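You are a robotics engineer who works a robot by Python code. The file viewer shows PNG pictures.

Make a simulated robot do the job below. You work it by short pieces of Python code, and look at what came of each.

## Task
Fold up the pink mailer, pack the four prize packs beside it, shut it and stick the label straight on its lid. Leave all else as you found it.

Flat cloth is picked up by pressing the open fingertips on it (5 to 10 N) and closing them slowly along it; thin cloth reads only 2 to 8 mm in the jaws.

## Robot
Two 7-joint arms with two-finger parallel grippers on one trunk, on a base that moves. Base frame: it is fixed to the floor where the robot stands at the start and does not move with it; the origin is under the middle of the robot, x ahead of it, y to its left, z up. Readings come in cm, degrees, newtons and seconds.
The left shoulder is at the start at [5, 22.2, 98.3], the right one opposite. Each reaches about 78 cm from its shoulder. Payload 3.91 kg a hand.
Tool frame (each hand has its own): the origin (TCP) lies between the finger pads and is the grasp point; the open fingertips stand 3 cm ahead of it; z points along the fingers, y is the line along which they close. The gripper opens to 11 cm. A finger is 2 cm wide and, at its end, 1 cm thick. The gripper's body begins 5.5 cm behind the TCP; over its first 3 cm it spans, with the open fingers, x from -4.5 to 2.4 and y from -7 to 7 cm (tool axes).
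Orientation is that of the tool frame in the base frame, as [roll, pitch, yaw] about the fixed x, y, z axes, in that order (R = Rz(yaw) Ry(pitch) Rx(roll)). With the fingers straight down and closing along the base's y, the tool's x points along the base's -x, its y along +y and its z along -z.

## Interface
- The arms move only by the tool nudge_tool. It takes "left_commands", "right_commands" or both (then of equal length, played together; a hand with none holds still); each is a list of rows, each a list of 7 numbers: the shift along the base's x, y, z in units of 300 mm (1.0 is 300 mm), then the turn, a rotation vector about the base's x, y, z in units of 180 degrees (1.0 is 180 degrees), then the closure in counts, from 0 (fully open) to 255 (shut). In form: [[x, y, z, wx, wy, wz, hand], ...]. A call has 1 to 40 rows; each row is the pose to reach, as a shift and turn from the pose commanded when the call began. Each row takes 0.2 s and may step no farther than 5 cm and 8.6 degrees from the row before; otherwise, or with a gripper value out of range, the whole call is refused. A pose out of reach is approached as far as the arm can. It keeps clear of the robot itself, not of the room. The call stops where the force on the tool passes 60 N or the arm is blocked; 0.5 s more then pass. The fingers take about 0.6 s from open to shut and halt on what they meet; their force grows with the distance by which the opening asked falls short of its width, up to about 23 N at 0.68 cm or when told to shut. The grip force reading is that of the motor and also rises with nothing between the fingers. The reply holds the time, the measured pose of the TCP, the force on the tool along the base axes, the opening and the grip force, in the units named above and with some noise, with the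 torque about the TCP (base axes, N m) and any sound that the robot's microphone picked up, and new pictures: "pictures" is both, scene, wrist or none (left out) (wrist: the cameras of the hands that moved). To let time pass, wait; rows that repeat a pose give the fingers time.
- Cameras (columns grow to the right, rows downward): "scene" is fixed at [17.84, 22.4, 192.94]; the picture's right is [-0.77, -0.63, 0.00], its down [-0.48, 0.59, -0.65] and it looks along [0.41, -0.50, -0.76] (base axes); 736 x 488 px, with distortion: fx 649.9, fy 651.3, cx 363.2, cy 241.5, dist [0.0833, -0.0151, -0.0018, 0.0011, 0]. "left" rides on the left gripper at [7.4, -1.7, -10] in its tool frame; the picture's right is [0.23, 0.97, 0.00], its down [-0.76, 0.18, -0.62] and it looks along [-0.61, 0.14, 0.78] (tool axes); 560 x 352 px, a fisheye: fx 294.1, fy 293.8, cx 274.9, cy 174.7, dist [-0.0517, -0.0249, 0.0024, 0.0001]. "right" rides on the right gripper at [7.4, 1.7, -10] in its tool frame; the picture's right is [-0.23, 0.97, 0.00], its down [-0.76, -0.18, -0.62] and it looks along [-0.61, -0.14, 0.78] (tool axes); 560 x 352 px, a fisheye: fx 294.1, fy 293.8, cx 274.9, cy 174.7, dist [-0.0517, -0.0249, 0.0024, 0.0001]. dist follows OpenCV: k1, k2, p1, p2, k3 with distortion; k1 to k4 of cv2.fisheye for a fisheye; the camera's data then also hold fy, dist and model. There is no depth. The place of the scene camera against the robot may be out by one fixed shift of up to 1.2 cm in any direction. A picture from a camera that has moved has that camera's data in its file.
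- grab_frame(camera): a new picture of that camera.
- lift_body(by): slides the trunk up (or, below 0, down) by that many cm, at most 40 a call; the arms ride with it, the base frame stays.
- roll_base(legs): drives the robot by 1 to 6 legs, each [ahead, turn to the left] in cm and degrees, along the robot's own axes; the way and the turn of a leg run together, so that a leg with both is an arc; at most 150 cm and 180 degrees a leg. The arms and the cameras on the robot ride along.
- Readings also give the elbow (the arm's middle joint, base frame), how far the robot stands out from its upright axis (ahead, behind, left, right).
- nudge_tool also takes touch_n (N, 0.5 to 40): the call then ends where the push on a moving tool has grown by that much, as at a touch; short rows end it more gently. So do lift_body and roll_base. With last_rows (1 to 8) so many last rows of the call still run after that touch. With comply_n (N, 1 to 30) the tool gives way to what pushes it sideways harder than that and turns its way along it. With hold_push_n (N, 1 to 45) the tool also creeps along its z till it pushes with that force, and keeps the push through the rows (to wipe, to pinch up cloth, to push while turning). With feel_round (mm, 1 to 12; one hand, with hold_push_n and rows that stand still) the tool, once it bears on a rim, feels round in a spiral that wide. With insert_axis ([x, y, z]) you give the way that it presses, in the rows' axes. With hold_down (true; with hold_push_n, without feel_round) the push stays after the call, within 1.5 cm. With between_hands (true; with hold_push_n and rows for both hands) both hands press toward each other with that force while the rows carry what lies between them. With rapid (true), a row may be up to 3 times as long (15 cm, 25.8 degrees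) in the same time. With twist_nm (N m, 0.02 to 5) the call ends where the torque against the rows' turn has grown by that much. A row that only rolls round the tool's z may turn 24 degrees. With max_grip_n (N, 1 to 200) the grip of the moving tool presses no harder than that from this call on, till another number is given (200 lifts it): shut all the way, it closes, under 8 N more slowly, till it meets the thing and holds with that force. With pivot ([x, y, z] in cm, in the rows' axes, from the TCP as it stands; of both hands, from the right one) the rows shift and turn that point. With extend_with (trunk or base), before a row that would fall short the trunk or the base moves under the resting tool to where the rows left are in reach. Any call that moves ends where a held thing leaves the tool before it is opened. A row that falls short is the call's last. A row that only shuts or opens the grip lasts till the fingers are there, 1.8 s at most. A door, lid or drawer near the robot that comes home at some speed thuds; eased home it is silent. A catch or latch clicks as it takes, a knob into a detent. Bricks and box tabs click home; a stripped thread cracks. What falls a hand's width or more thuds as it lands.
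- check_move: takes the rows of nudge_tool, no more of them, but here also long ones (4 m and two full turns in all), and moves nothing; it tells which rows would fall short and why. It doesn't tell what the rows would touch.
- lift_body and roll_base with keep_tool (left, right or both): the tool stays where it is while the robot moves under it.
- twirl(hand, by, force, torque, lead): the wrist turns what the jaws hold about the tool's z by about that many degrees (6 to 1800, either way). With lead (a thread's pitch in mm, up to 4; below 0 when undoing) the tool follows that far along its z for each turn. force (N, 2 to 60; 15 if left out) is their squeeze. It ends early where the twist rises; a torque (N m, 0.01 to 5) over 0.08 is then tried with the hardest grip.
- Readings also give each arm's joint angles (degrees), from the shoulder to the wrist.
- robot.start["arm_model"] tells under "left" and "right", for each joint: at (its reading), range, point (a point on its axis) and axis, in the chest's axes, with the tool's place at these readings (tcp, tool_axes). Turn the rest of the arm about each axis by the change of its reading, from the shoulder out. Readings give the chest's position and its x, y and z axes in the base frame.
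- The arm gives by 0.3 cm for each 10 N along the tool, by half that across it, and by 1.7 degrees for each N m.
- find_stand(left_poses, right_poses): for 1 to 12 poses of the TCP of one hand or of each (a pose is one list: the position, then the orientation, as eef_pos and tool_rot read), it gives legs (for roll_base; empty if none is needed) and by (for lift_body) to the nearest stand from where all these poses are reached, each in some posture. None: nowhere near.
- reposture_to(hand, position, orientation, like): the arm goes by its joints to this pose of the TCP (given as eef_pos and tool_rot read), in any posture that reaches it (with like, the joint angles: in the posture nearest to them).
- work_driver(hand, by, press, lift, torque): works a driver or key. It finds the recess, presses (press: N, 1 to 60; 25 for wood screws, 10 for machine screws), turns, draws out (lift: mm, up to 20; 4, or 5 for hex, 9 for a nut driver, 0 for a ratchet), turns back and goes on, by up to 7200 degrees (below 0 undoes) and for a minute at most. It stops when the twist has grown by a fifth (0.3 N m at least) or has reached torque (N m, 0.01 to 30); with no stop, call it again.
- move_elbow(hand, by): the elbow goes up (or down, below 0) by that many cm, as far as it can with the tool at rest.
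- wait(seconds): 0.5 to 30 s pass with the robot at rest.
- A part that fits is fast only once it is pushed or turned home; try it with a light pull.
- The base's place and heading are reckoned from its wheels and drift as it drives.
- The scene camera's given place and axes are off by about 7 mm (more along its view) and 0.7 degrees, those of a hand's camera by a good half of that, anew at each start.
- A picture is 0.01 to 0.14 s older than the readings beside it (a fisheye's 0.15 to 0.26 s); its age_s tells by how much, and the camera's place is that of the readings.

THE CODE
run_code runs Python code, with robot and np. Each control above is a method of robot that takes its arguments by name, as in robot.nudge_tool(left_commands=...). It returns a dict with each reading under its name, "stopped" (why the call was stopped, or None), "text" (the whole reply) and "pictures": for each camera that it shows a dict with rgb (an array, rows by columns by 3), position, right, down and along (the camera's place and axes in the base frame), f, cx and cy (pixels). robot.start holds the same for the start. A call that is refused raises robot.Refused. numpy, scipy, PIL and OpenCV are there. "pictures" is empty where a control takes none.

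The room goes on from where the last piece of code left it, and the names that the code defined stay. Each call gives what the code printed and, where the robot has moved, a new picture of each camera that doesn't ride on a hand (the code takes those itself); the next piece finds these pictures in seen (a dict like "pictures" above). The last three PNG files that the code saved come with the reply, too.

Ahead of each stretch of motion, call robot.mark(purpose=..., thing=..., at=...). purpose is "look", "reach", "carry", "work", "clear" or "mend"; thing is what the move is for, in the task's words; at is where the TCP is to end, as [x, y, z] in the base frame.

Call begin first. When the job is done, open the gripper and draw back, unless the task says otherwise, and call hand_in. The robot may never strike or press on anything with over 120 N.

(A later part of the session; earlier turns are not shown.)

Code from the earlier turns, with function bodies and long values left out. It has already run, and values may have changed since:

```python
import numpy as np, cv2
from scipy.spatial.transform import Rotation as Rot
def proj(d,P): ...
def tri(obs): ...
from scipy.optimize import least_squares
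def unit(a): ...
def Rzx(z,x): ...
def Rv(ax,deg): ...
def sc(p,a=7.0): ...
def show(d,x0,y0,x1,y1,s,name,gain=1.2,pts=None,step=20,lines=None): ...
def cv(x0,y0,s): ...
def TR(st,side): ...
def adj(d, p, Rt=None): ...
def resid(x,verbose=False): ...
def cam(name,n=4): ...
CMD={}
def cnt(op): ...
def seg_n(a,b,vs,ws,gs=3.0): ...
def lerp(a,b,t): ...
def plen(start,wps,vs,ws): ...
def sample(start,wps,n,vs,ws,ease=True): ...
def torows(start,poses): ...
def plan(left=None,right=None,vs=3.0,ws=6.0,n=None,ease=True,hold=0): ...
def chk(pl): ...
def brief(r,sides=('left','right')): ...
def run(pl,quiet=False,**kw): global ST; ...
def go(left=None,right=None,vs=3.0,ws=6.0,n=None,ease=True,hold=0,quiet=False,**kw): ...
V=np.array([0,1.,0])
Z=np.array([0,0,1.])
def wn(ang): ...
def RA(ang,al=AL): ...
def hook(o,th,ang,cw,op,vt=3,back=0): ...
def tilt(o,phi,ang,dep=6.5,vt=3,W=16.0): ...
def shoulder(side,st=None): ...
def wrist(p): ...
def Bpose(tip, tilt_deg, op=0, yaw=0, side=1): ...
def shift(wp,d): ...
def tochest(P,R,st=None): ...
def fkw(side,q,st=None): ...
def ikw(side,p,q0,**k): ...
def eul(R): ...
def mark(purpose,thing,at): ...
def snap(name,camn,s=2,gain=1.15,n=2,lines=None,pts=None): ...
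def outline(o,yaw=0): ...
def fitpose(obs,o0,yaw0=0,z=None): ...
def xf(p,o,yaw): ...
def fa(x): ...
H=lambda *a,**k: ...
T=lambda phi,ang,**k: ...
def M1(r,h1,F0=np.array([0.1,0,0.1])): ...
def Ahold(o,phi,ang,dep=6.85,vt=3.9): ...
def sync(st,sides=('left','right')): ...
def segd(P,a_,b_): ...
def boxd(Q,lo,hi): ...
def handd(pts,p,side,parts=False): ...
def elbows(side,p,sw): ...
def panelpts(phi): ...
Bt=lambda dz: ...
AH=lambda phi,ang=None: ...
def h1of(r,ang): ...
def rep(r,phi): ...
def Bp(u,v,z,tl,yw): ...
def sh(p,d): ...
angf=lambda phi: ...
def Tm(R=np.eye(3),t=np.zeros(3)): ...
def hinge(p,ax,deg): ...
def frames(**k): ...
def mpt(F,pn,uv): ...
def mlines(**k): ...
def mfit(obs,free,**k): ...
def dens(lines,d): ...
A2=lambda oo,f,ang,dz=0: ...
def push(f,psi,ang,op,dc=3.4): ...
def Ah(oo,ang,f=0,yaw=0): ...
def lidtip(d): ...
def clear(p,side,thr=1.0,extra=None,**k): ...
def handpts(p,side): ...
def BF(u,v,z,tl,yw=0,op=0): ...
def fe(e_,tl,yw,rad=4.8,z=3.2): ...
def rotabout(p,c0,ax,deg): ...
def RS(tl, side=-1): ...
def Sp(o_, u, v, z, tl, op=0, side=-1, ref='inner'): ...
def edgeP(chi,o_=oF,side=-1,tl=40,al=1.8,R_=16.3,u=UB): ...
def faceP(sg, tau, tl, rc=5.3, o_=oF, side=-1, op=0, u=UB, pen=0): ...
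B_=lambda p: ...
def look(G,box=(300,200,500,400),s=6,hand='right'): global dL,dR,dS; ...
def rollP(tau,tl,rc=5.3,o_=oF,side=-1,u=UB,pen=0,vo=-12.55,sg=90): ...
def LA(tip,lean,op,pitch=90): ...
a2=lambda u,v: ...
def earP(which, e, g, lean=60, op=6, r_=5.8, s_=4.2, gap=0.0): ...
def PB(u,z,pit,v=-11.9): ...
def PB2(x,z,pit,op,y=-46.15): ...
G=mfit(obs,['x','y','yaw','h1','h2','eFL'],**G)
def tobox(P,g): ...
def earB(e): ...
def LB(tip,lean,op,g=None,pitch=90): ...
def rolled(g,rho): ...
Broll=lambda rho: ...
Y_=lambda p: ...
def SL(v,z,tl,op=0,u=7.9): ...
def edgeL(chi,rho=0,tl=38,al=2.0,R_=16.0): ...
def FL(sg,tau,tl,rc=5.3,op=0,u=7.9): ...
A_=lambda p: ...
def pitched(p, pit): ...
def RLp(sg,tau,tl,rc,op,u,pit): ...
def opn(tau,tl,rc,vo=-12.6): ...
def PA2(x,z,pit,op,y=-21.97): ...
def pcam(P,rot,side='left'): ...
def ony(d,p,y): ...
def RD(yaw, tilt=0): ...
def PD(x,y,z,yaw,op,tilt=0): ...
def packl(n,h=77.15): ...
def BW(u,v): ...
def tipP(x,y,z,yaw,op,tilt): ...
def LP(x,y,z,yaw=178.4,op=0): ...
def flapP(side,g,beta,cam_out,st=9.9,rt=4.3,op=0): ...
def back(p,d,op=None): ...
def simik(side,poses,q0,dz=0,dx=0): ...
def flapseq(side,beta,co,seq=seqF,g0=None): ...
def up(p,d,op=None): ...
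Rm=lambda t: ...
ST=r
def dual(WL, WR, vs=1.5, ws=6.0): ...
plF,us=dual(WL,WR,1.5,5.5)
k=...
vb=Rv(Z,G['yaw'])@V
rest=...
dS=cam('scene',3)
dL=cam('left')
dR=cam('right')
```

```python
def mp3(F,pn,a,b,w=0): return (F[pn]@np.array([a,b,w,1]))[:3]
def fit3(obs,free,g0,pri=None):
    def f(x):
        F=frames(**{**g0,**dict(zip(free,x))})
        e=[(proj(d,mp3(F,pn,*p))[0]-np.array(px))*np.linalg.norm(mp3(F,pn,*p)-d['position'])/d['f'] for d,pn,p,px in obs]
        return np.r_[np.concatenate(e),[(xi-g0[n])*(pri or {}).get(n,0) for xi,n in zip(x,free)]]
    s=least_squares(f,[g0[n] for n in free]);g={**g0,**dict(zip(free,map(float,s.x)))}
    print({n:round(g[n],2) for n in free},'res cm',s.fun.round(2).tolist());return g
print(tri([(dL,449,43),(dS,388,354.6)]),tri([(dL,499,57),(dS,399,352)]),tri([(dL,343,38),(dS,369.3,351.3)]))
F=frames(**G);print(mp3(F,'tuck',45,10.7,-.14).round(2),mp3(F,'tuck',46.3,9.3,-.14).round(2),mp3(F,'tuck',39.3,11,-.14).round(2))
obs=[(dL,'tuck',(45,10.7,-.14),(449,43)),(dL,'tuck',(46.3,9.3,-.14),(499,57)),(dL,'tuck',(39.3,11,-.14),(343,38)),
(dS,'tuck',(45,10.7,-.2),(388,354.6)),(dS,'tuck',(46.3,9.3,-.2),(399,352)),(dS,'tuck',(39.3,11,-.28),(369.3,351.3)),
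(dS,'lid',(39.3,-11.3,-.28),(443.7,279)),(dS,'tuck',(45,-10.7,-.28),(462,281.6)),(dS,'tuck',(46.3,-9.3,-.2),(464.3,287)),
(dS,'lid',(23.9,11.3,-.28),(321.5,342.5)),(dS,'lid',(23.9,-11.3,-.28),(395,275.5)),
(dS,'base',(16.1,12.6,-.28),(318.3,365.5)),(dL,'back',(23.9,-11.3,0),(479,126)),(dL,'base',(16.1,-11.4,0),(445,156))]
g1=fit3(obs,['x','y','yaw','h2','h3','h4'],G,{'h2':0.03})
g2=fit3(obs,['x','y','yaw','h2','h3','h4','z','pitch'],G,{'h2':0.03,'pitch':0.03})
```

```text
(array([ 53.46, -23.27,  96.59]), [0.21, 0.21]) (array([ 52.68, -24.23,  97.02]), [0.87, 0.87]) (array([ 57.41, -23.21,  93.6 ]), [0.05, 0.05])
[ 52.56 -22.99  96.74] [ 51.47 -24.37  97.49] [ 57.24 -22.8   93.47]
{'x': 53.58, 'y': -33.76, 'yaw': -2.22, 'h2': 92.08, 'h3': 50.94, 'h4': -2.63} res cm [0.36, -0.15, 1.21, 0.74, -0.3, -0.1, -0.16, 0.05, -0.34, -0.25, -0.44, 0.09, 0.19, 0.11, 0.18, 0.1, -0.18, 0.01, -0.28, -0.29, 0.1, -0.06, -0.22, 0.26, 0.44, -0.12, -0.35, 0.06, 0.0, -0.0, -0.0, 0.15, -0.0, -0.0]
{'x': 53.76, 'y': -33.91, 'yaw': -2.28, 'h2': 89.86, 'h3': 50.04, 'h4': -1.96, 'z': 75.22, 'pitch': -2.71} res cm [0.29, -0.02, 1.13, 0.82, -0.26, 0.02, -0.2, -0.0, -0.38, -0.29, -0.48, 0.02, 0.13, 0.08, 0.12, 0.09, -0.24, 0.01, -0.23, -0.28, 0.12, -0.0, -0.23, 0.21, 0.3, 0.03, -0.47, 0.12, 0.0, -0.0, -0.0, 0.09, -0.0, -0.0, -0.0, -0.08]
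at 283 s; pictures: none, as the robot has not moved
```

```python
G.update(x=53.0,y=-33.8,yaw=-1.9,h3=55.3,h4=0)
def tuckP(g,r=4.6,vt=-8.8,op=0,w=-.14):
    T_=frames(**g)['tuck'];z=T_[:3,1];x=-T_[:3,0]
    return ((T_@np.array([39.3+r,vt-3,w,1]))[:3],Rzx(z,x),op)
R0=CMD['right'];pre=tuckP(G,vt=-13.0,op=3.0)
Rm=lambda t:lerp(R0,pre,t)[1]
R1=(R0[0]-4.3*R0[1][:,2]+[0,0,-.6],R0[1],2.0)
Wr=[R1,(np.array([51.5,-50.5,89.3]),Rm(.2),2.5),(np.array([52.3,-53,92.5]),Rm(.6),3.0),(pre[0]+[-.2,-1.2,-.5],Rm(.9),3.0),pre]
CMD['right']=(R0[0],R0[1],2.0)
pr=plan(right=Wr,vs=2.6)['right'];CMD['right']=R0
o=simik('right',pr,ST['right_joint angles'])
for b,(q,e,a_,el) in zip(pr,o): print(b[0].round(1),clear(b,'right',1.3,**G),q.round(0),round(e,2),el.round(0))
fold=[tuckP({**G,'h4':h}) for h in range(0,83,6)]+[tuckP({**G,'h4':82})]
for h,b,(q,e,a_,el) in list(zip(list(range(0,83,6))+[82],fold,simik('right',fold,o[-1][0],0,-9)))[::2]: print(h,b[0].round(1),[c for c in clear(b,'right',1.3,**{**G,'h4':h}) if 'tuck' not in c],q.round(0),round(e,2))
rr=chk({'right':pr+fold})
```

```text
[ 54.1 -44.8  88.1] ['f1-dR:1.2', 'f-1-dR:0.8'] [ 112.   20. -122.  136.   29.  -96.  130.] 0.0 [ 43. -68. 110.]
[ 52.4 -44.7  88.6] ['f1-dR:1.2', 'f-1-dR:1.0'] [ 115.   18. -123.  138.   32.  -98.  134.] 0.01 [ 43. -67. 112.]
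[ 51.7 -45.4  88.8] [] [ 117.   18. -126.  141.   30.  -98.  135.] 0.15 [ 43. -67. 113.]
[ 51.6 -46.6  88.9] [] [ 117.   20. -129.  141.   24.  -97.  133.] 1.26 [ 43. -68. 112.]
[ 51.6 -48.   89.1] [] [ 114.   25. -132.  141.   13.  -96.  128.] 2.46 [ 42. -70. 110.]
[ 51.5 -49.5  89.2] [] [ 109.   35. -134.  141.   -5.  -91.  120.] 3.54 [ 41. -75. 107.]
[ 51.6 -50.7  89.5] [] [ 103.   50. -135.  141.  -23.  -76.  112.] 3.64 [ 37. -81. 104.]
[ 51.7 -51.   90. ] [] [ 100.   62. -131.  141.  -33.  -60.  107.] 2.93 [ 32. -85. 102.]
[ 51.8 -51.5  90.5] [] [  98.   70. -127.  141.  -39.  -48.  104.] 1.98 [ 29. -87. 101.]
[ 51.9 -51.9  91.1] [] [  98.   76. -125.  141.  -45.  -38.  104.] 0.94 [ 26. -88. 101.]
[ 52.1 -52.3  91.6] [] [  98.   80. -123.  141.  -52.  -29.  106.] 0.0 [ 24. -88. 100.]
[ 52.2 -52.8  92.2] [] [  98.   82. -121.  136.  -74.  -21.  125.] 0.01 [ 23. -89. 100.]
[ 52.4 -52.8  92.8] [] [ 102.   82. -123.  132. -102.  -20.  150.] 0.02 [ 23. -89. 101.]
[ 52.5 -52.4  93.5] [] [ 108.   80. -128.  129. -122.  -23.  168.] 0.02 [ 24. -88. 101.]
[ 52.7 -52.   94.2] [] [ 123.   74. -144.  125. -124.  -30.  169.] 0.23 [ 26. -88. 104.]
[ 52.8 -51.7  94.8] [] [ 122.   71. -144.  123. -127.  -35.  169.] 0.6 [ 27. -87. 105.]
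[ 52.9 -51.3  95.4] [] [ 122.   68. -144.  120. -129.  -39.  169.] 0.89 [ 28. -86. 106.]
[ 53.  -51.1  95.8] [] [ 122.   65. -144.  118. -132.  -43.  169.] 1.11 [ 29. -86. 106.]
[ 53.1 -50.6  96.1] [] [ 122.   63. -144.  115. -134.  -46.  169.] 1.21 [ 30. -85. 107.]
[ 53.2 -50.2  96.3] [] [ 122.   60. -144.  113. -136.  -50.  169.] 1.26 [ 31. -84. 108.]
[ 53.2 -49.8  96.4] [] [ 122.   58. -144.  110. -138.  -53.  169.] 1.29 [ 32. -84. 108.]
0 [ 53.4 -45.6  96.4] [] [ 117.   38. -144.   90. -125.  -59.  169.] 1.06
12 [ 52.8 -45.6  95.6] [] [ 117.   38. -143.   86. -133.  -62.  169.] 0.01
24 [ 52.5 -45.6  94.7] [] [ 111.   42. -134.   87. -141.  -58.  160.] 0.0
36 [ 52.3 -45.6  93.8] [] [ 107.   44. -130.   87. -145.  -56.  150.] 0.0
48 [ 52.4 -45.6  92.8] [] [ 105.   44. -128.   87. -147.  -56.  137.] 0.0
60 [ 52.6 -45.6  91.9] [] [ 103.   44. -128.   85. -147.  -56.  125.] 0.0
72 [ 53.1 -45.6  91. ] [] [ 102.   43. -128.   84. -147.  -57.  112.] 0.0
82 [ 53.5 -45.6  90.4] ['f1-dR:1.1'] [ 101.   42. -128.   82. -147.  -58.  102.] 0.0
right hand would fall short: row 5, 6, 7, 8, 9, 10, 11, 12, 13, 14, 15, 16, 17, 18, 19, 20, 21 (row 5: joint 4 at its end (1 is at the shoulder); short by 1.6 cm and 6.0 degrees; another posture of the arm reaches the last pose; with extend_with the robot looks for a place from which the rows are in reach)
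at 283 s; pictures: scene
```

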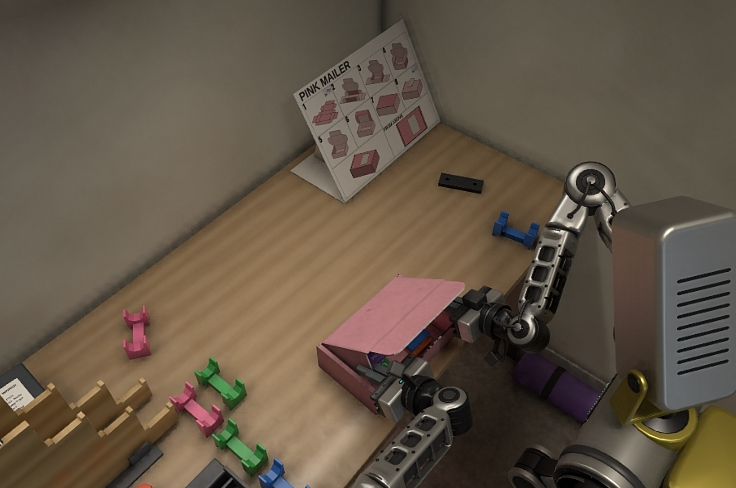

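```python
def tuckP(g,r=4.6,vt=-8.8,op=0,w=-.14):
    T_=frames(**g)['tuck'];z=T_[:3,1];x=T_[:3,0]
    return ((T_@np.array([39.3+r,vt-3,w,1]))[:3],Rzx(z,x),op)
pre=tuckP(G,vt=-13.0,op=3.0)
for DX in(-9,):
    Rb=(R0[0]+[DX,-.2,0],R0[1],2.0)
    Rm=lambda t:lerp(Rb,pre,t)[1]
    print(np.degrees(Rot.from_matrix(pre[1]@Rb[1].T).as_rotvec()).round(0))
    Wr=[(np.array([48.5,-52,89.]),Rm(.25),2.5),(np.array([51.5,-54.5,92.5]),Rm(.6),3.0),(pre[0]+[-.2,-1.6,-.5],Rm(.88),3.0),pre]
    CMD['right']=Rb;pr=plan(right=Wr,vs=2.6)['right'];CMD['right']=R0
    o=simik('right',pr,ST['right_joint angles'],0,DX)
    for b,(q,e,a_,el) in zip(pr,o): print(b[0].round(1),b[1][:,2].round(2),clear(b,'right',1.3,**G),q.round(0),round(e,2),el.round(0))
    hs=list(range(0,83,6))+[82];fold=[tuckP({**G,'h4':h}) for h in hs]
    for h,b,(q,e,a_,el) in list(zip(hs,fold,simik('right',fold,o[-1][0],0,DX)))[::2]: print(h,b[0].round(1),[c for c in clear(b,'right',1.3,**{**G,'h4':h}) if 'tuck' not in c],q.round(0),round(e,2))
```

```text
[99. 75. 29.]
[ 46.9 -45.9  87.9] [ 0.91 -0.   -0.41] [] [ 111.   27. -122.  134.   27.  -89.  127.] 0.0 [ 33. -71. 109.]
[ 47.1 -46.7  88. ] [ 0.89  0.04 -0.45] [] [ 112.   32. -121.  135.   27.  -84.  126.] 0.0 [ 32. -73. 109.]
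[ 47.4 -47.7  88.2] [ 0.87  0.08 -0.48] [] [ 113.   37. -121.  136.   28.  -78.  125.] 0.0 [ 31. -75. 109.]
[ 47.6 -48.7  88.4] [ 0.85  0.13 -0.52] [] [ 114.   42. -121.  136.   30.  -71.  123.] 0.0 [ 29. -78. 109.]
[ 47.9 -49.8  88.6] [ 0.81  0.18 -0.55] [] [ 115.   48. -121.  135.   33.  -64.  120.] 0.0 [ 27. -80. 109.]
[ 48.3 -51.1  88.8] [ 0.77  0.24 -0.58] [] [ 117.   54. -121.  134.   37.  -55.  116.] 0.0 [ 25. -82. 108.]
[ 48.7 -52.1  89.2] [ 0.73  0.31 -0.61] [] [ 119.   58. -122.  132.   45.  -47.  111.] 0.0 [ 23. -84. 108.]
[ 49.1 -52.5  89.7] [ 0.68  0.39 -0.63] [] [ 120.   61. -122.  129.   55.  -40.  104.] 0.0 [ 22. -84. 108.]
[ 49.6 -52.9  90.3] [ 0.62  0.47 -0.63] [] [ 121.   63. -122.  125.   69.  -34.   93.] 0.0 [ 21. -85. 107.]
[ 50.1 -53.3  90.9] [ 0.55  0.55 -0.62] [] [ 119.   65. -120.  120.   87.  -31.   79.] 0.01 [ 21. -85. 107.]
[ 50.6 -53.8  91.5] [ 0.48  0.64 -0.6 ] [] [ 115.   66. -114.  115.  106.  -32.   64.] 0.01 [ 21. -86. 105.]
[ 51.2 -54.2  92.1] [ 0.42  0.71 -0.57] [] [ 109.   67. -108.  110.  121.  -35.   52.] 0.0 [ 21. -86. 104.]
[ 51.6 -54.3  92.8] [ 0.35  0.78 -0.52] [] [ 104.   66. -104.  105.  133.  -39.   45.] 0.0 [ 21. -86. 103.]
[ 51.9 -53.6  93.5] [ 0.29  0.84 -0.46] [] [ 99.  65. -99. 101. 141. -42.  41.] 0.0 [ 22. -85. 103.]
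[ 52.2 -53.   94.1] [ 0.24  0.89 -0.4 ] [] [ 93.  63. -92.  97. 146. -46.  40.] 0.0 [ 23. -85. 101.]
[ 52.5 -52.5  94.7] [ 0.19  0.92 -0.34] [] [ 86.  61. -83.  94. 149. -49.  41.] 0.0 [ 24. -84. 100.]
[ 52.8 -52.   95.3] [ 0.15  0.95 -0.27] [] [ 79.  59. -75.  91. 149. -53.  43.] 0.0 [ 25. -84.  98.]
[ 53.  -51.5  95.8] [ 0.12  0.97 -0.21] [] [ 73.  56. -67.  89. 149. -56.  46.] 0.0 [ 25. -83.  96.]
[ 53.1 -51.1  96. ] [ 0.09  0.98 -0.15] [] [ 67.  54. -59.  87. 148. -58.  49.] 0.0 [ 26. -82.  94.]
[ 53.1 -50.6  96.2] [ 0.07  0.99 -0.1 ] [] [ 62.  51. -53.  86. 147. -60.  51.] 0.0 [ 26. -81.  92.]
[ 53.2 -50.2  96.3] [ 0.05  1.   -0.05] [] [ 58.  48. -47.  84. 145. -62.  54.] 0.0 [ 26. -80.  91.]
[ 53.2 -49.8  96.4] [0.03 1.   0.  ] [] [ 55.  45. -42.  83. 144. -64.  56.] 0.0 [ 27. -79.  89.]
0 [ 53.4 -45.6  96.4] [] [ 56.  40. -44.  85. 140. -59.  59.] 0.0
12 [ 52.8 -45.6  95.6] [] [ 53.  40. -41.  86. 138. -59.  47.] 0.0
24 [ 52.5 -45.6  94.7] [] [ 50.  39. -39.  87. 136. -60.  36.] 0.0
36 [ 52.3 -45.6  93.8] [] [ 48.  38. -37.  87. 134. -61.  23.] 0.0
48 [ 52.4 -45.6  92.8] [] [ 46.  37. -35.  87. 132. -62.  11.] 0.0
60 [ 52.6 -45.6  91.9] [] [ 45.  35. -33.  85. 130. -64.  -1.] 0.0
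72 [ 53.1 -45.6  91. ] [] [ 44.  33. -31.  84. 128. -66. -14.] 0.0
82 [ 53.5 -45.6  90.4] ['f-1-dR:1.1'] [ 43.  31. -30.  82. 127. -67. -25.] 0.0
at 283 s; pictures: none, as the robot has not moved
```

```python
CMD['right']=Rb
allp=pr+fold
rr=chk({'right':allp[:40]});print(len(allp))
CMD['right']=R0
```

```text
every row is in reach
37
at 283 s; pictures: scene
```

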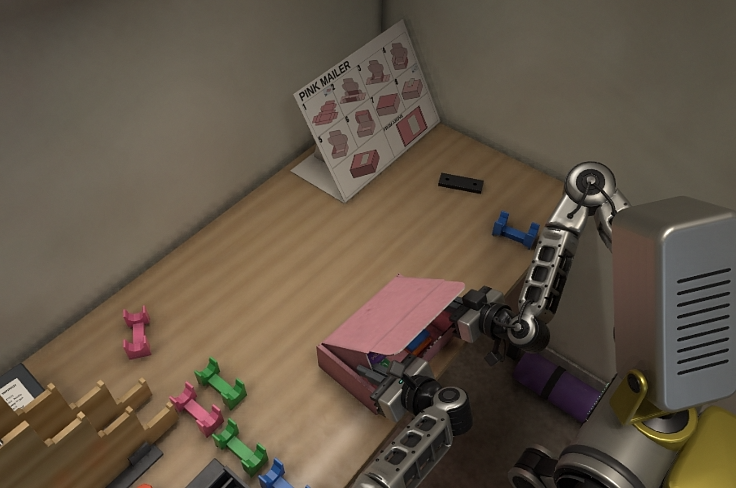

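```python
mark('clear','right dust flap',Rb[0])
r=go(right=[(R0[0],R0[1],2.0)],n=1,quiet=True);print(r['right_opening'],r['stopped'],r['left_wrist_force'])
r=robot.roll_base(legs=[[-8.5,0]],keep_tool='left');ST=r;sync(r,['right']);brief(r);print(r['robot x, y, heading'],r['chest position'])
print('left cmd',CMD['left'][0].round(2))
dS=cam('scene',3);dL=cam('left');dR=cam('right')
show(dS,290,220,500,440,4,'s.png',1.3,lines=dens(mlines(**G),dS))
show(dL,0,0,560,352,2,'a.png',1.6,step=40,lines=dens(mlines(**G),dL))
show(dR,0,0,560,352,2,'b.png',1.6,step=40,lines=dens(mlines(**G),dR))
```

```text
1.93 None [0.4, -0.9, 1.3]
t 285.8 stopped: None
  left pos [56.57, -22.67, 87.88] rot [174.0, -64.7, 5.8] F [-0.8, 1.0, 1.8] T [0.05, 0.02, 0.07] open 0.26 grip 14.2 
     q [93.6, 43.4, -103.8, 118.9, -160.2, 70.5, 96.2] elbow [29.7, 4.39, 101.71]
  right pos [47.32, -45.02, 87.64] rot [173.3, 67.6, 170.5] F [-0.1, -0.8, 0.0] T [0.0, -0.03, 0.02] open 1.93 grip 0.0 
     q [109.7, 21.7, -121.8, 132.6, 26.9, -94.8, 127.9] elbow [35.22, -68.51, 109.08]
[2.92, -37.89, 1.0] [2.74, -37.63, 100.77]
left cmd [ 56.25 -22.7   87.88]
at 286 s; pictures: scene, s.png, a.png, b.png
```

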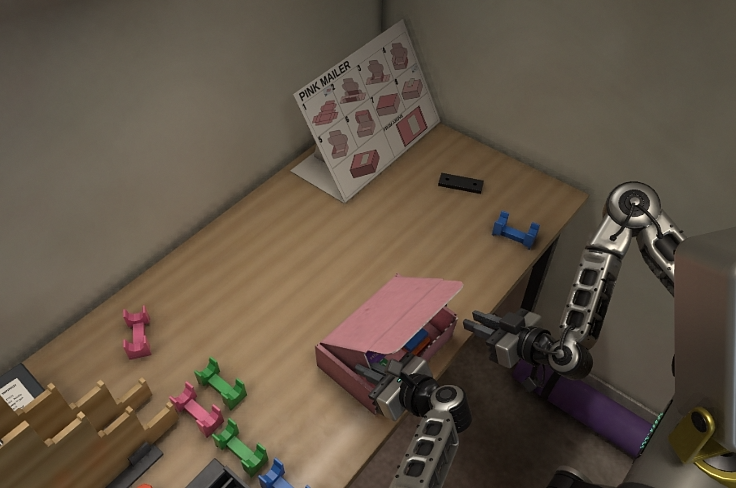

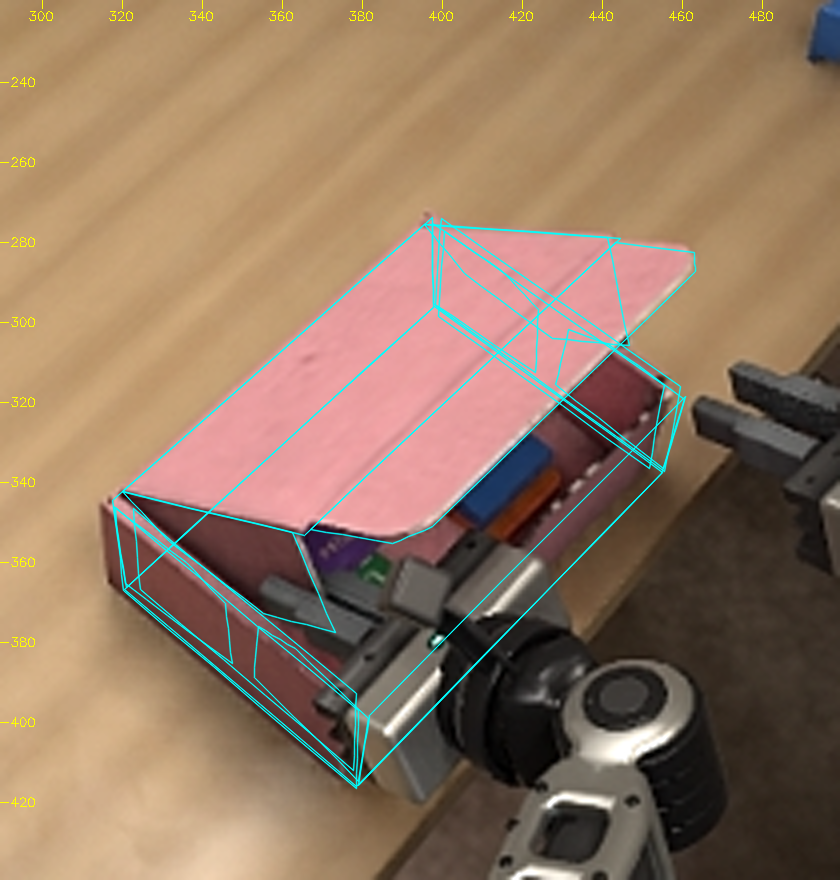

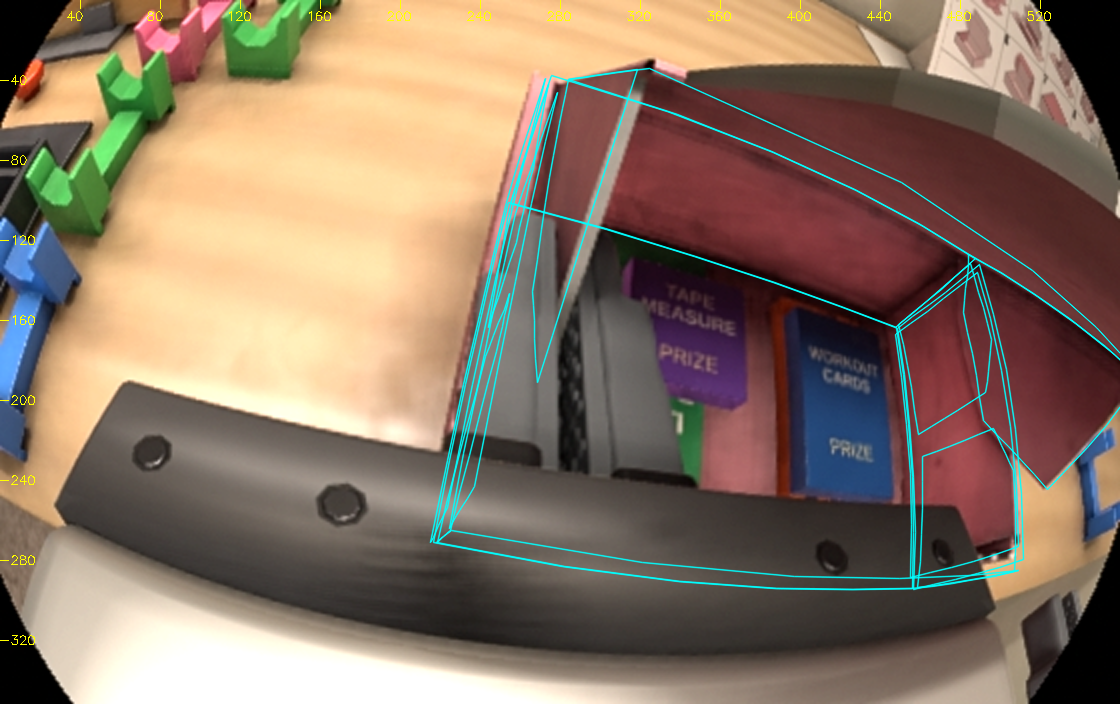

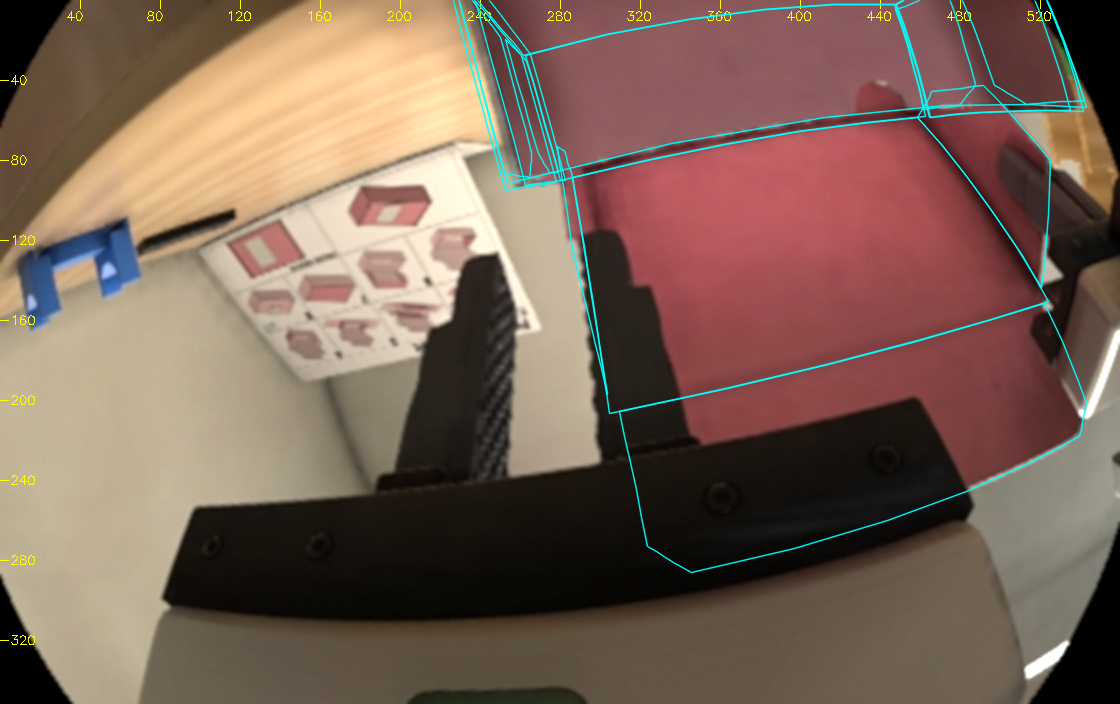

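```python
sync(ST,['left'])
G.update(y=-33.6,x=53.1)
pre=tuckP(G,vt=-12.6,op=3.0);Rb=CMD['right']
Rm=lambda t:lerp(Rb,pre,t)[1]
Wr=[(np.array([49,-52,89.]),Rm(.25),2.5),(np.array([51.7,-54,92.5]),Rm(.6),3.0),(pre[0]+[-.2,-1.6,-.5],Rm(.88),3.0),pre]
pl=plan(right=Wr,vs=2.8)
print([(i,clear(b,'right',1.2,**G)) for i,b in enumerate(pl['right']) if clear(b,'right',1.2,**G)])
fold=[tuckP({**G,'h4':h}) for h in hs]
rr=chk({'right':pl['right']+fold})
assert 'every row' in rr['text']
mark('reach','tuck flap of the pink mailer',tuckP(G)[0])
r=run(pl)
dS=cam('scene',3);dL=cam('left');dR=cam('right')
show(dS,290,200,520,440,4,'s.png',1.3,lines=dens(mlines(**G),dS))
show(dR,0,0,560,352,2,'b.png',1.6,step=40,lines=dens(mlines(**G),dR))
```

```text
[]
every row is in reach
t 290.7 stopped: None
  left pos [56.55, -22.67, 87.89] rot [174.2, -64.8, 5.6] F [0.0, 0.5, 0.1] T [0.13, 0.08, 0.02] open 0.26 grip 13.9 
     q [94.1, 43.5, -103.7, 119.0, -159.7, 70.5, 95.9] elbow [29.84, 4.29, 101.41]
  right pos [53.24, -49.22, 96.55] rot [90.1, -37.7, 177.9] F [-0.5, 1.3, 0.0] T [0.02, -0.02, -0.01] open 2.97 grip 0.1 
     q [69.5, 52.5, -67.5, 86.5, 163.8, -56.0, 44.0] elbow [27.23, -82.05, 94.4]
  >> right joints allow a turn about the tool's z of: [120.0, -240.0]
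  err right [-0.11 -0.    0.12] [-0.1  0.  -0.1]
at 291 s; pictures: scene, s.png, b.png
```

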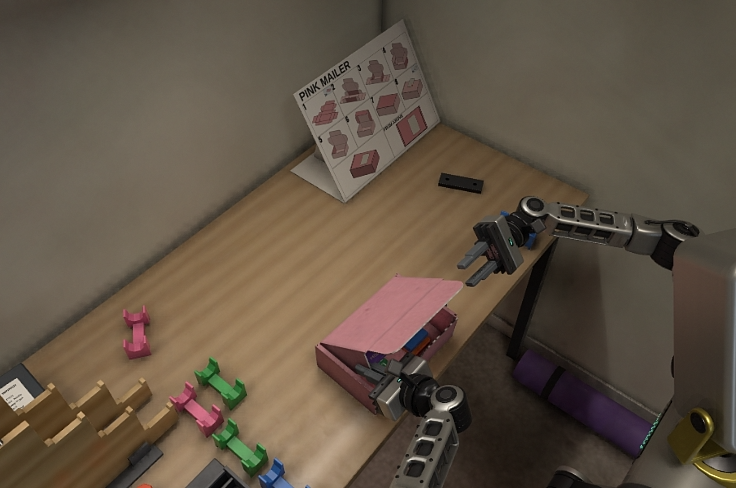

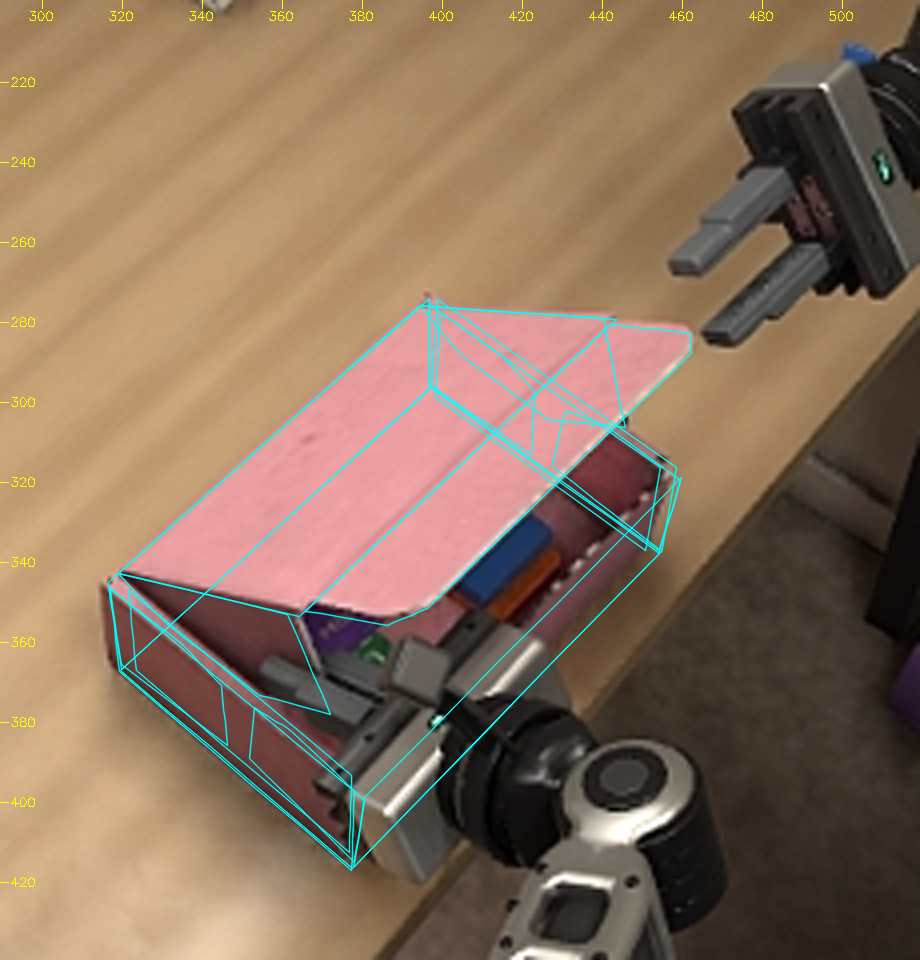

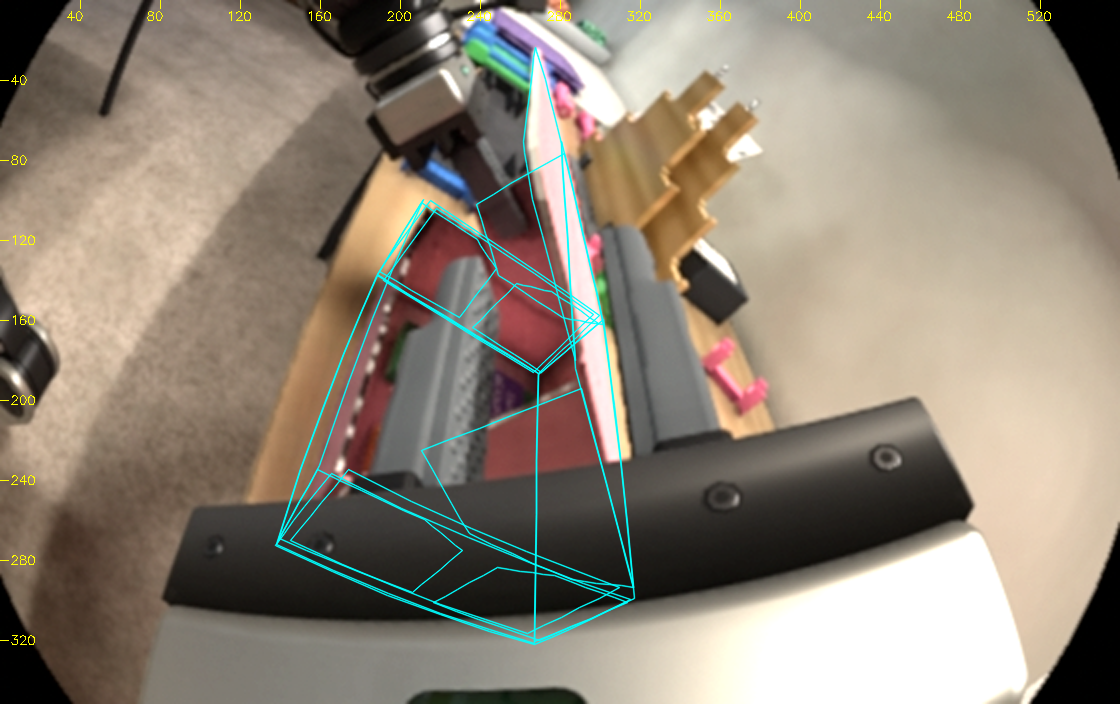

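```python
def pushP(g,r=5.6,v=0.0,p=50,gap=0.0):
    T_=frames(**g)['tuck'];n=-T_[:3,2];Rg=Rv(Z,g['yaw']);pr_=np.radians(p)
    z=Rg@np.array([np.cos(pr_),0,-np.sin(pr_)]);x=Rg@np.array([np.sin(pr_),0,np.cos(pr_)])
    c=(T_@np.array([39.3+r,v,-.28,1]))[:3]
    P=c-0.9*x-3*z
    dmin=min((P+e*x+3*z-c)@n for e in(.9,-.9))
    return (P+n*(gap-dmin),Rzx(z,x),0)
def lidP(g,s=9.0,v=-3.0,tilt=45,gap=0.0,op=0):
    T_=frames(**g)['lid'];n=-T_[:3,2];ev=T_[:3,1];t=np.radians(tilt)
    z=np.cos(t)*ev-np.sin(t)*n;x=-np.sin(t)*ev-np.cos(t)*n
    c=(T_@np.array([23.9+s,v,-.28,1]))[:3]
    return (c+n*gap-0.9*x-3*z,Rzx(z,x),op)
tg=tuckP(G,op=3.0)
L0=CMD['left'];g82={**G,'h4':82}
Lw=pushP(g82,gap=5.5)
L1=(L0[0]-5.5*L0[1][:,2]+[0,.2,-.3],L0[1],2.0);L2=(L0[0]-10.5*L0[1][:,2]+[0,-1.0,-.8],lerp(L0,Lw,.2)[1],1.0)
print(Lw[0].round(1),pushP(g82)[0].round(1))
CMD['left']=(L0[0],L0[1],2.0);pLa=plan(left=[L1,L2],vs=2.2)['left']
CMD['left']=L2;foldp=[tuckP({**G,'h4':h}) for h in np.linspace(0,82,17)[1:]];hh_=np.linspace(0,82,17)[1:]
pLb=[L2]*5+sample(L2,[lerp(L2,Lw,.5)[:2]+(0,),Lw],11,2,6);CMD['left']=L0
o=simik('left',pLa+pLb,ST['left_joint angles'])
for i,(b,(q,e,a_,el)) in enumerate(zip(pLa+pLb,o)):
    h=0 if i<len(pLa) else hh_[i-len(pLa)]
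    print(round(h),b[0].round(1),clear(b,'left',1.6,**{**G,'h4':h}),q.round(0),round(e,2))
rr=chk({'left':[L0]*2+pLa+pLb,'right':[tg,tuckP(G)]+[tuckP(G)]*len(pLa)+foldp})
seqL=[lidP({**G,'h4':76,'h3':h},s=8.5) for h in(55,65,75,85,93)]
for b,(q,e,a_,el) in zip(seqL,simik('right',foldp[::3]+seqL,ST['right_joint angles'])[-5:]): print(b[0].round(1),q.round(0),round(e,2),el.round(0))
```

```text
[ 46.8 -33.4  95.5] [ 50.6 -33.5  91.5]
0 [ 55.2 -22.6  88.4] ['f1-dL:1.0', 'f-1-dL:0.9'] [  97.   44. -106.  123. -159.   72.   98.] 0.0
0 [ 53.1 -22.5  89.3] ['f1-dL:1.2', 'f-1-dL:1.3'] [ 100.   46. -108.  127. -158.   74.  100.] 0.0
0 [ 50.6 -22.7  90.2] [] [ 104.   46. -109.  133. -154.   77.  102.] 0.0
0 [ 48.5 -23.2  91. ] [] [ 108.   46. -109.  136. -149.   80.  102.] 0.0
0 [ 47.1 -23.5  91.5] [] [ 110.   45. -109.  138. -145.   81.  103.] 0.0
5 [ 47.1 -23.5  91.5] [] [ 111.   45. -110.  138. -145.   81.  103.] 0.0
10 [ 47.1 -23.5  91.5] [] [ 111.   45. -110.  138. -145.   81.  104.] 0.0
15 [ 47.1 -23.5  91.5] [] [ 112.   45. -111.  138. -145.   80.  104.] 0.0
20 [ 47.1 -23.5  91.5] [] [ 113.   44. -112.  138. -144.   80.  105.] 0.0
26 [ 47.1 -23.5  91.5] [] [ 113.   44. -112.  138. -144.   80.  105.] 0.0
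31 [ 47.1 -24.1  91.7] [] [ 114.   43. -112.  138. -142.   80.  105.] 0.0
36 [ 47.1 -24.8  92. ] [] [ 115.   41. -111.  136. -138.   80.  104.] 0.0
41 [ 47.  -25.7  92.4] [] [ 115.   40. -109.  135. -135.   80.  103.] 0.0
46 [ 47.  -26.7  92.8] ['f1-tuck:1.0', 'f-1-tuck:1.0'] [ 116.   37. -108.  133. -130.   80.  102.] 0.0
51 [ 47.  -27.9  93.2] ['f1-tuck:0.9', 'f-1-tuck:0.9'] [ 117.   35. -106.  131. -125.   80.  101.] 0.0
56 [ 46.9 -29.1  93.7] [] [ 117.   33. -104.  128. -121.   80.   99.] 0.0
62 [ 46.9 -30.2  94.2] [] [ 118.   30. -103.  126. -117.   80.   98.] 0.0
67 [ 46.8 -31.2  94.6] [] [ 118.   28. -101.  123. -113.   80.   96.] 0.0
72 [ 46.8 -32.1  94.9] [] [ 118.   27. -100.  121. -110.   81.   95.] 0.0
77 [ 46.8 -32.8  95.2] [] [ 118.   25.  -99.  119. -108.   81.   94.] 0.0
82 [ 46.8 -33.4  95.5] [] [ 118.   24.  -99.  118. -106.   81.   93.] 0.0
every row is in reach
[ 64.6 -38.5  91.7] [  90.   -1.  -60.    8.  115. -100.  -50.] 3.06 [ 38. -57. 101.]
[ 63.4 -38.4  90.8] [ 90.  -2. -63.   8. 114. -98. -58.] 1.41 [ 38. -56. 102.]
[ 62.3 -38.4  89.6] [ 87.   3. -64.  22. 113. -93. -59.] 0.0 [ 38. -59. 100.]
[ 61.5 -38.4  88.3] [ 81.  14. -64.  48. 109. -81. -53.] 0.01 [ 38. -65.  97.]
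[ 61.  -38.3  87.1] [ 78.  19. -65.  60. 104. -73. -53.] 0.0 [ 37. -67.  95.]
at 291 s; pictures: scene
```

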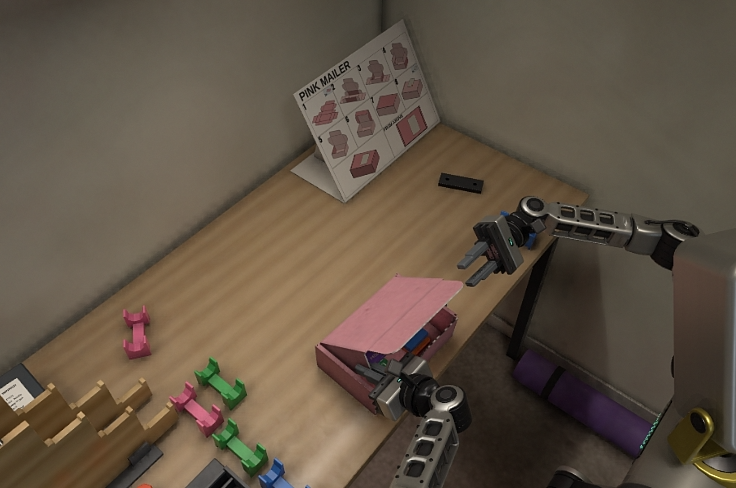

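```python
def lidP(g,s=9.0,v=-3.0,tilt=45,gap=0.0,op=0):
    T_=frames(**g)['lid'];n=-T_[:3,2];t=np.radians(tilt)
    z=Rv(Z,g['yaw'])@np.array([0,np.cos(t),-np.sin(t)]);x=-(n-(n@z)*z);x/=np.linalg.norm(x)
    c=(T_@np.array([23.9+s,v,-.28,1]))[:3]
    return (c+n*gap-0.9*x-3*z,Rzx(z,x),op)
seqL=[lidP({**G,'h4':76,'h3':h},s=8.5,tilt=42) for h in(55,65,75,85,93)]
for h,b,(q,e,a_,el) in zip((55,65,75,85,93),seqL,simik('right',foldp[::3]+seqL,ST['right_joint angles'])[-5:]): print(b[0].round(1),q.round(0),round(e,2),el.round(0),clear(b,'right',1.5,**{**G,'h4':90,'h3':h}))
L2=(L0[0]-11.3*L0[1][:,2]+[0,-1.0,-1.2],lerp(L0,Lw,.2)[1],1.0)
CMD['left']=(L0[0],L0[1],2.0);pLa=plan(left=[L1,L2],vs=2.2)['left'];CMD['left']=L0
m_=lerp(L2,Lw,.5);pLb=[L2]*4+sample(L2,[(m_[0]+[-.6,0,0],m_[1],0),Lw],12,2,6)
print([(round(h),clear(b,'left',1.3,**{**G,'h4':h})) for h,b in zip(hh_,pLb) if clear(b,'left',1.3,**{**G,'h4':h})])
mark('reach','tuck flap of the pink mailer',tg[0])
r=run({'right':sample(CMD['right'],[tg],3,2,6)+[tg,tuckP(G)]},max_grip_n=16)
assert not r['stopped'] and 0.15<r['right_opening']<0.5
mark('clear','left dust flap',L2[0])
r=run({'left':[(L0[0],L0[1],2.0)]+pLa})
dS=cam('scene',3);dR=cam('right')
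show(dS,290,200,520,440,4,'s.png',1.3,lines=dens(mlines(**G),dS))
show(dR,0,0,560,352,2,'b.png',1.6,step=40,lines=dens(mlines(**G),dR))
```

```text
[ 63.6 -38.8  92. ] [ 83.  14. -60.  47. 106. -79. -11.] 0.01 [ 38. -65.  98.] ['f1-lid:0.4', 'f-1-lid:0.2']
[ 62.6 -38.7  90.9] [ 81.  16. -60.  52. 105. -77. -20.] 0.0 [ 37. -66.  97.] ['f1-lid:0.5', 'f-1-lid:0.2']
[ 61.8 -38.6  89.6] [ 78.  18. -60.  56. 104. -76. -31.] 0.0 [ 37. -67.  96.] ['f1-lid:0.4', 'f-1-lid:0.3']
[ 61.2 -38.5  88.2] [ 76.  19. -59.  59. 103. -75. -43.] 0.0 [ 37. -67.  95.] ['f1-lid:0.4', 'f-1-lid:0.3']
[ 61.  -38.5  87. ] [ 74.  19. -59.  60. 102. -74. -54.] 0.0 [ 36. -67.  94.] ['f1-lid:0.4', 'f-1-lid:0.4']
[]
t 293.3 stopped: None
  left pos [56.54, -22.67, 87.84] rot [174.2, -64.9, 5.7] F [-0.3, 0.2, 0.6] T [0.1, -0.05, -0.03] open 0.26 grip 14.5 
     q [93.6, 43.5, -103.9, 119.0, -160.5, 70.4, 96.3] elbow [29.84, 4.29, 101.41]
  right pos [53.46, -45.48, 96.5] rot [89.9, -37.4, 177.9] F [0.3, 0.7, 2.5] T [0.03, -0.03, -0.03] open 0.25 grip 14.2 
     q [63.5, 46.4, -58.7, 88.0, 153.4, -52.4, 50.4] elbow [28.7, -79.63, 91.9]
  >> right joints allow a turn about the tool's z of: [120.0, -240.0]
  err right [-0.02 -0.06  0.07] [ 0.1 -0.3 -0.3]
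t 295.3 stopped: None
  left pos [46.24, -23.52, 91.32] rot [176.3, -59.9, 3.1] F [0.4, -0.2, -0.6] T [-0.03, 0.0, 0.01] open 0.91 grip 0.1 
     q [99.0, 47.2, -98.4, 139.9, -147.6, 86.8, 97.0] elbow [28.14, 5.54, 104.2]
  right pos [53.44, -45.48, 96.47] rot [89.9, -37.3, 177.9] F [-0.5, 0.7, 2.0] T [0.07, -0.1, -0.01] open 0.25 grip 14.3 
     q [63.4, 46.4, -58.7, 88.0, 153.4, -52.5, 50.3] elbow [28.7, -79.63, 91.9]
  >> left joints allow a turn about the tool's z of: [310.0, -110.0]
  err left [-0.13 -0.01 -0.11] [ 0.2 -0.1 -0. ]
at 295 s; pictures: scene, s.png, b.png
```

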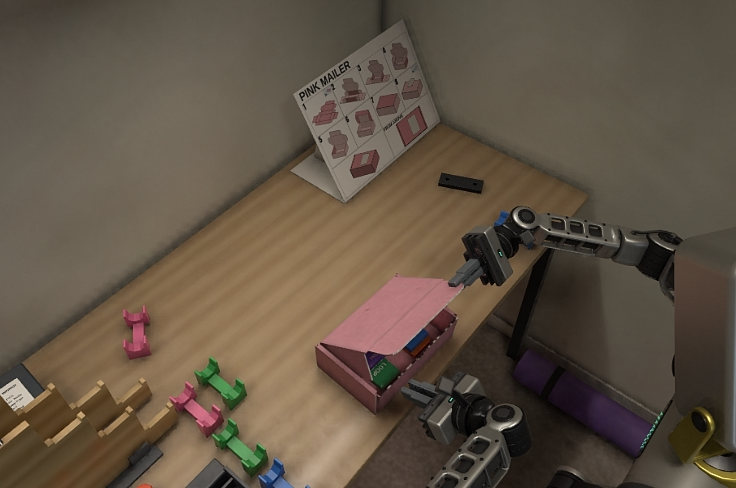

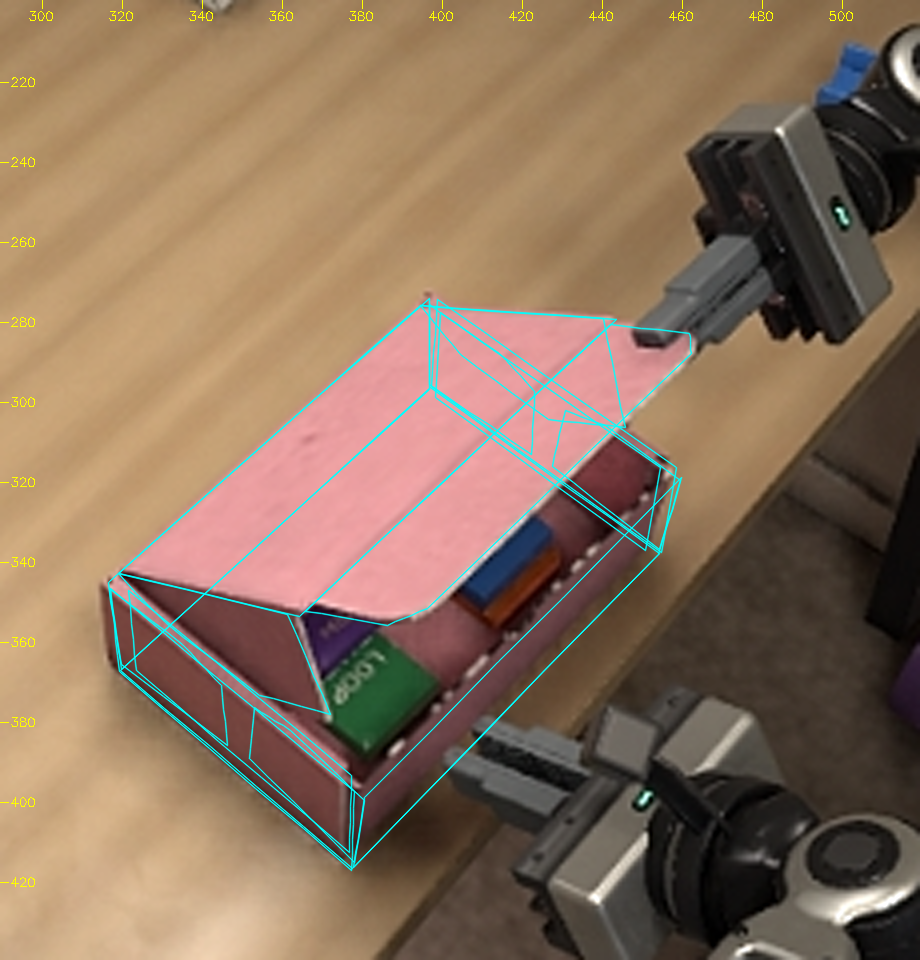

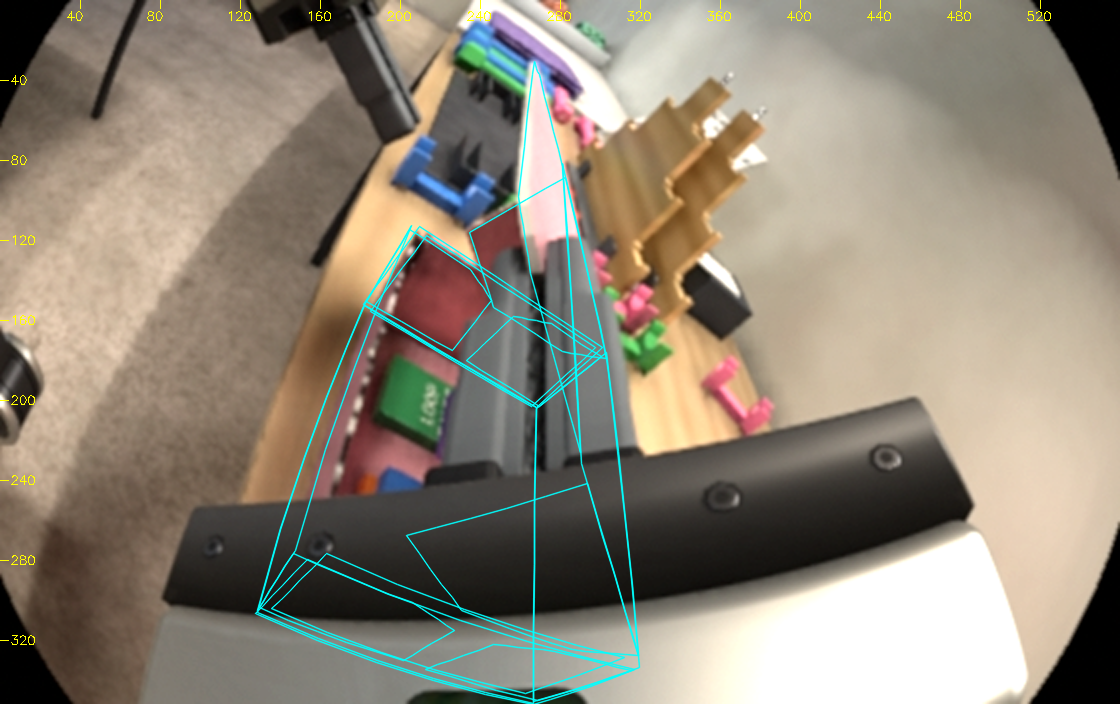

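```python
mark('work','tuck flap of the pink mailer',foldp[-1][0])
r=run({'left':pLb,'right':foldp})
G.update(h4=82)
dS=cam('scene',3);dR=cam('right');dL=cam('left')
show(dS,290,230,500,440,5,'s.png',1.3,lines=dens(mlines(**G),dS))
show(dL,0,0,560,352,2,'a.png',1.6,step=40,lines=dens(mlines(**G),dL))
show(dR,0,0,560,352,2,'b.png',1.6,step=40,lines=dens(mlines(**G),dR))
```

```text
t 299.0 stopped: None
  left pos [46.75, -33.4, 95.52] rot [-179.6, -39.8, -1.8] F [0.4, -0.7, 0.0] T [0.01, -0.01, 0.02] open 0.02 grip 1.5 
     q [106.2, 24.6, -87.2, 117.5, -112.4, 91.8, 89.4] elbow [33.98, -4.29, 108.87]
  right pos [53.8, -45.52, 90.39] rot [89.7, 43.9, 178.0] F [-0.7, -0.9, 0.5] T [0.02, 0.26, 0.06] open 0.28 grip 13.8 
     q [43.3, 34.2, -33.7, 83.7, 130.7, -63.8, -26.2] elbow [27.27, -75.28, 83.61]
  >> left joints allow a turn about the tool's z of: [270.0, -90.0]
  >> right joints allow a turn about the tool's z of: [210.0, -150.0]
  err left [-0.01 -0.01  0.07] [0.3 0.2 0.4]
  err right [ 0.16 -0.1  -0.  ] [0.2 0.4 0.1]
at 299 s; pictures: scene, s.png, a.png, b.png
```

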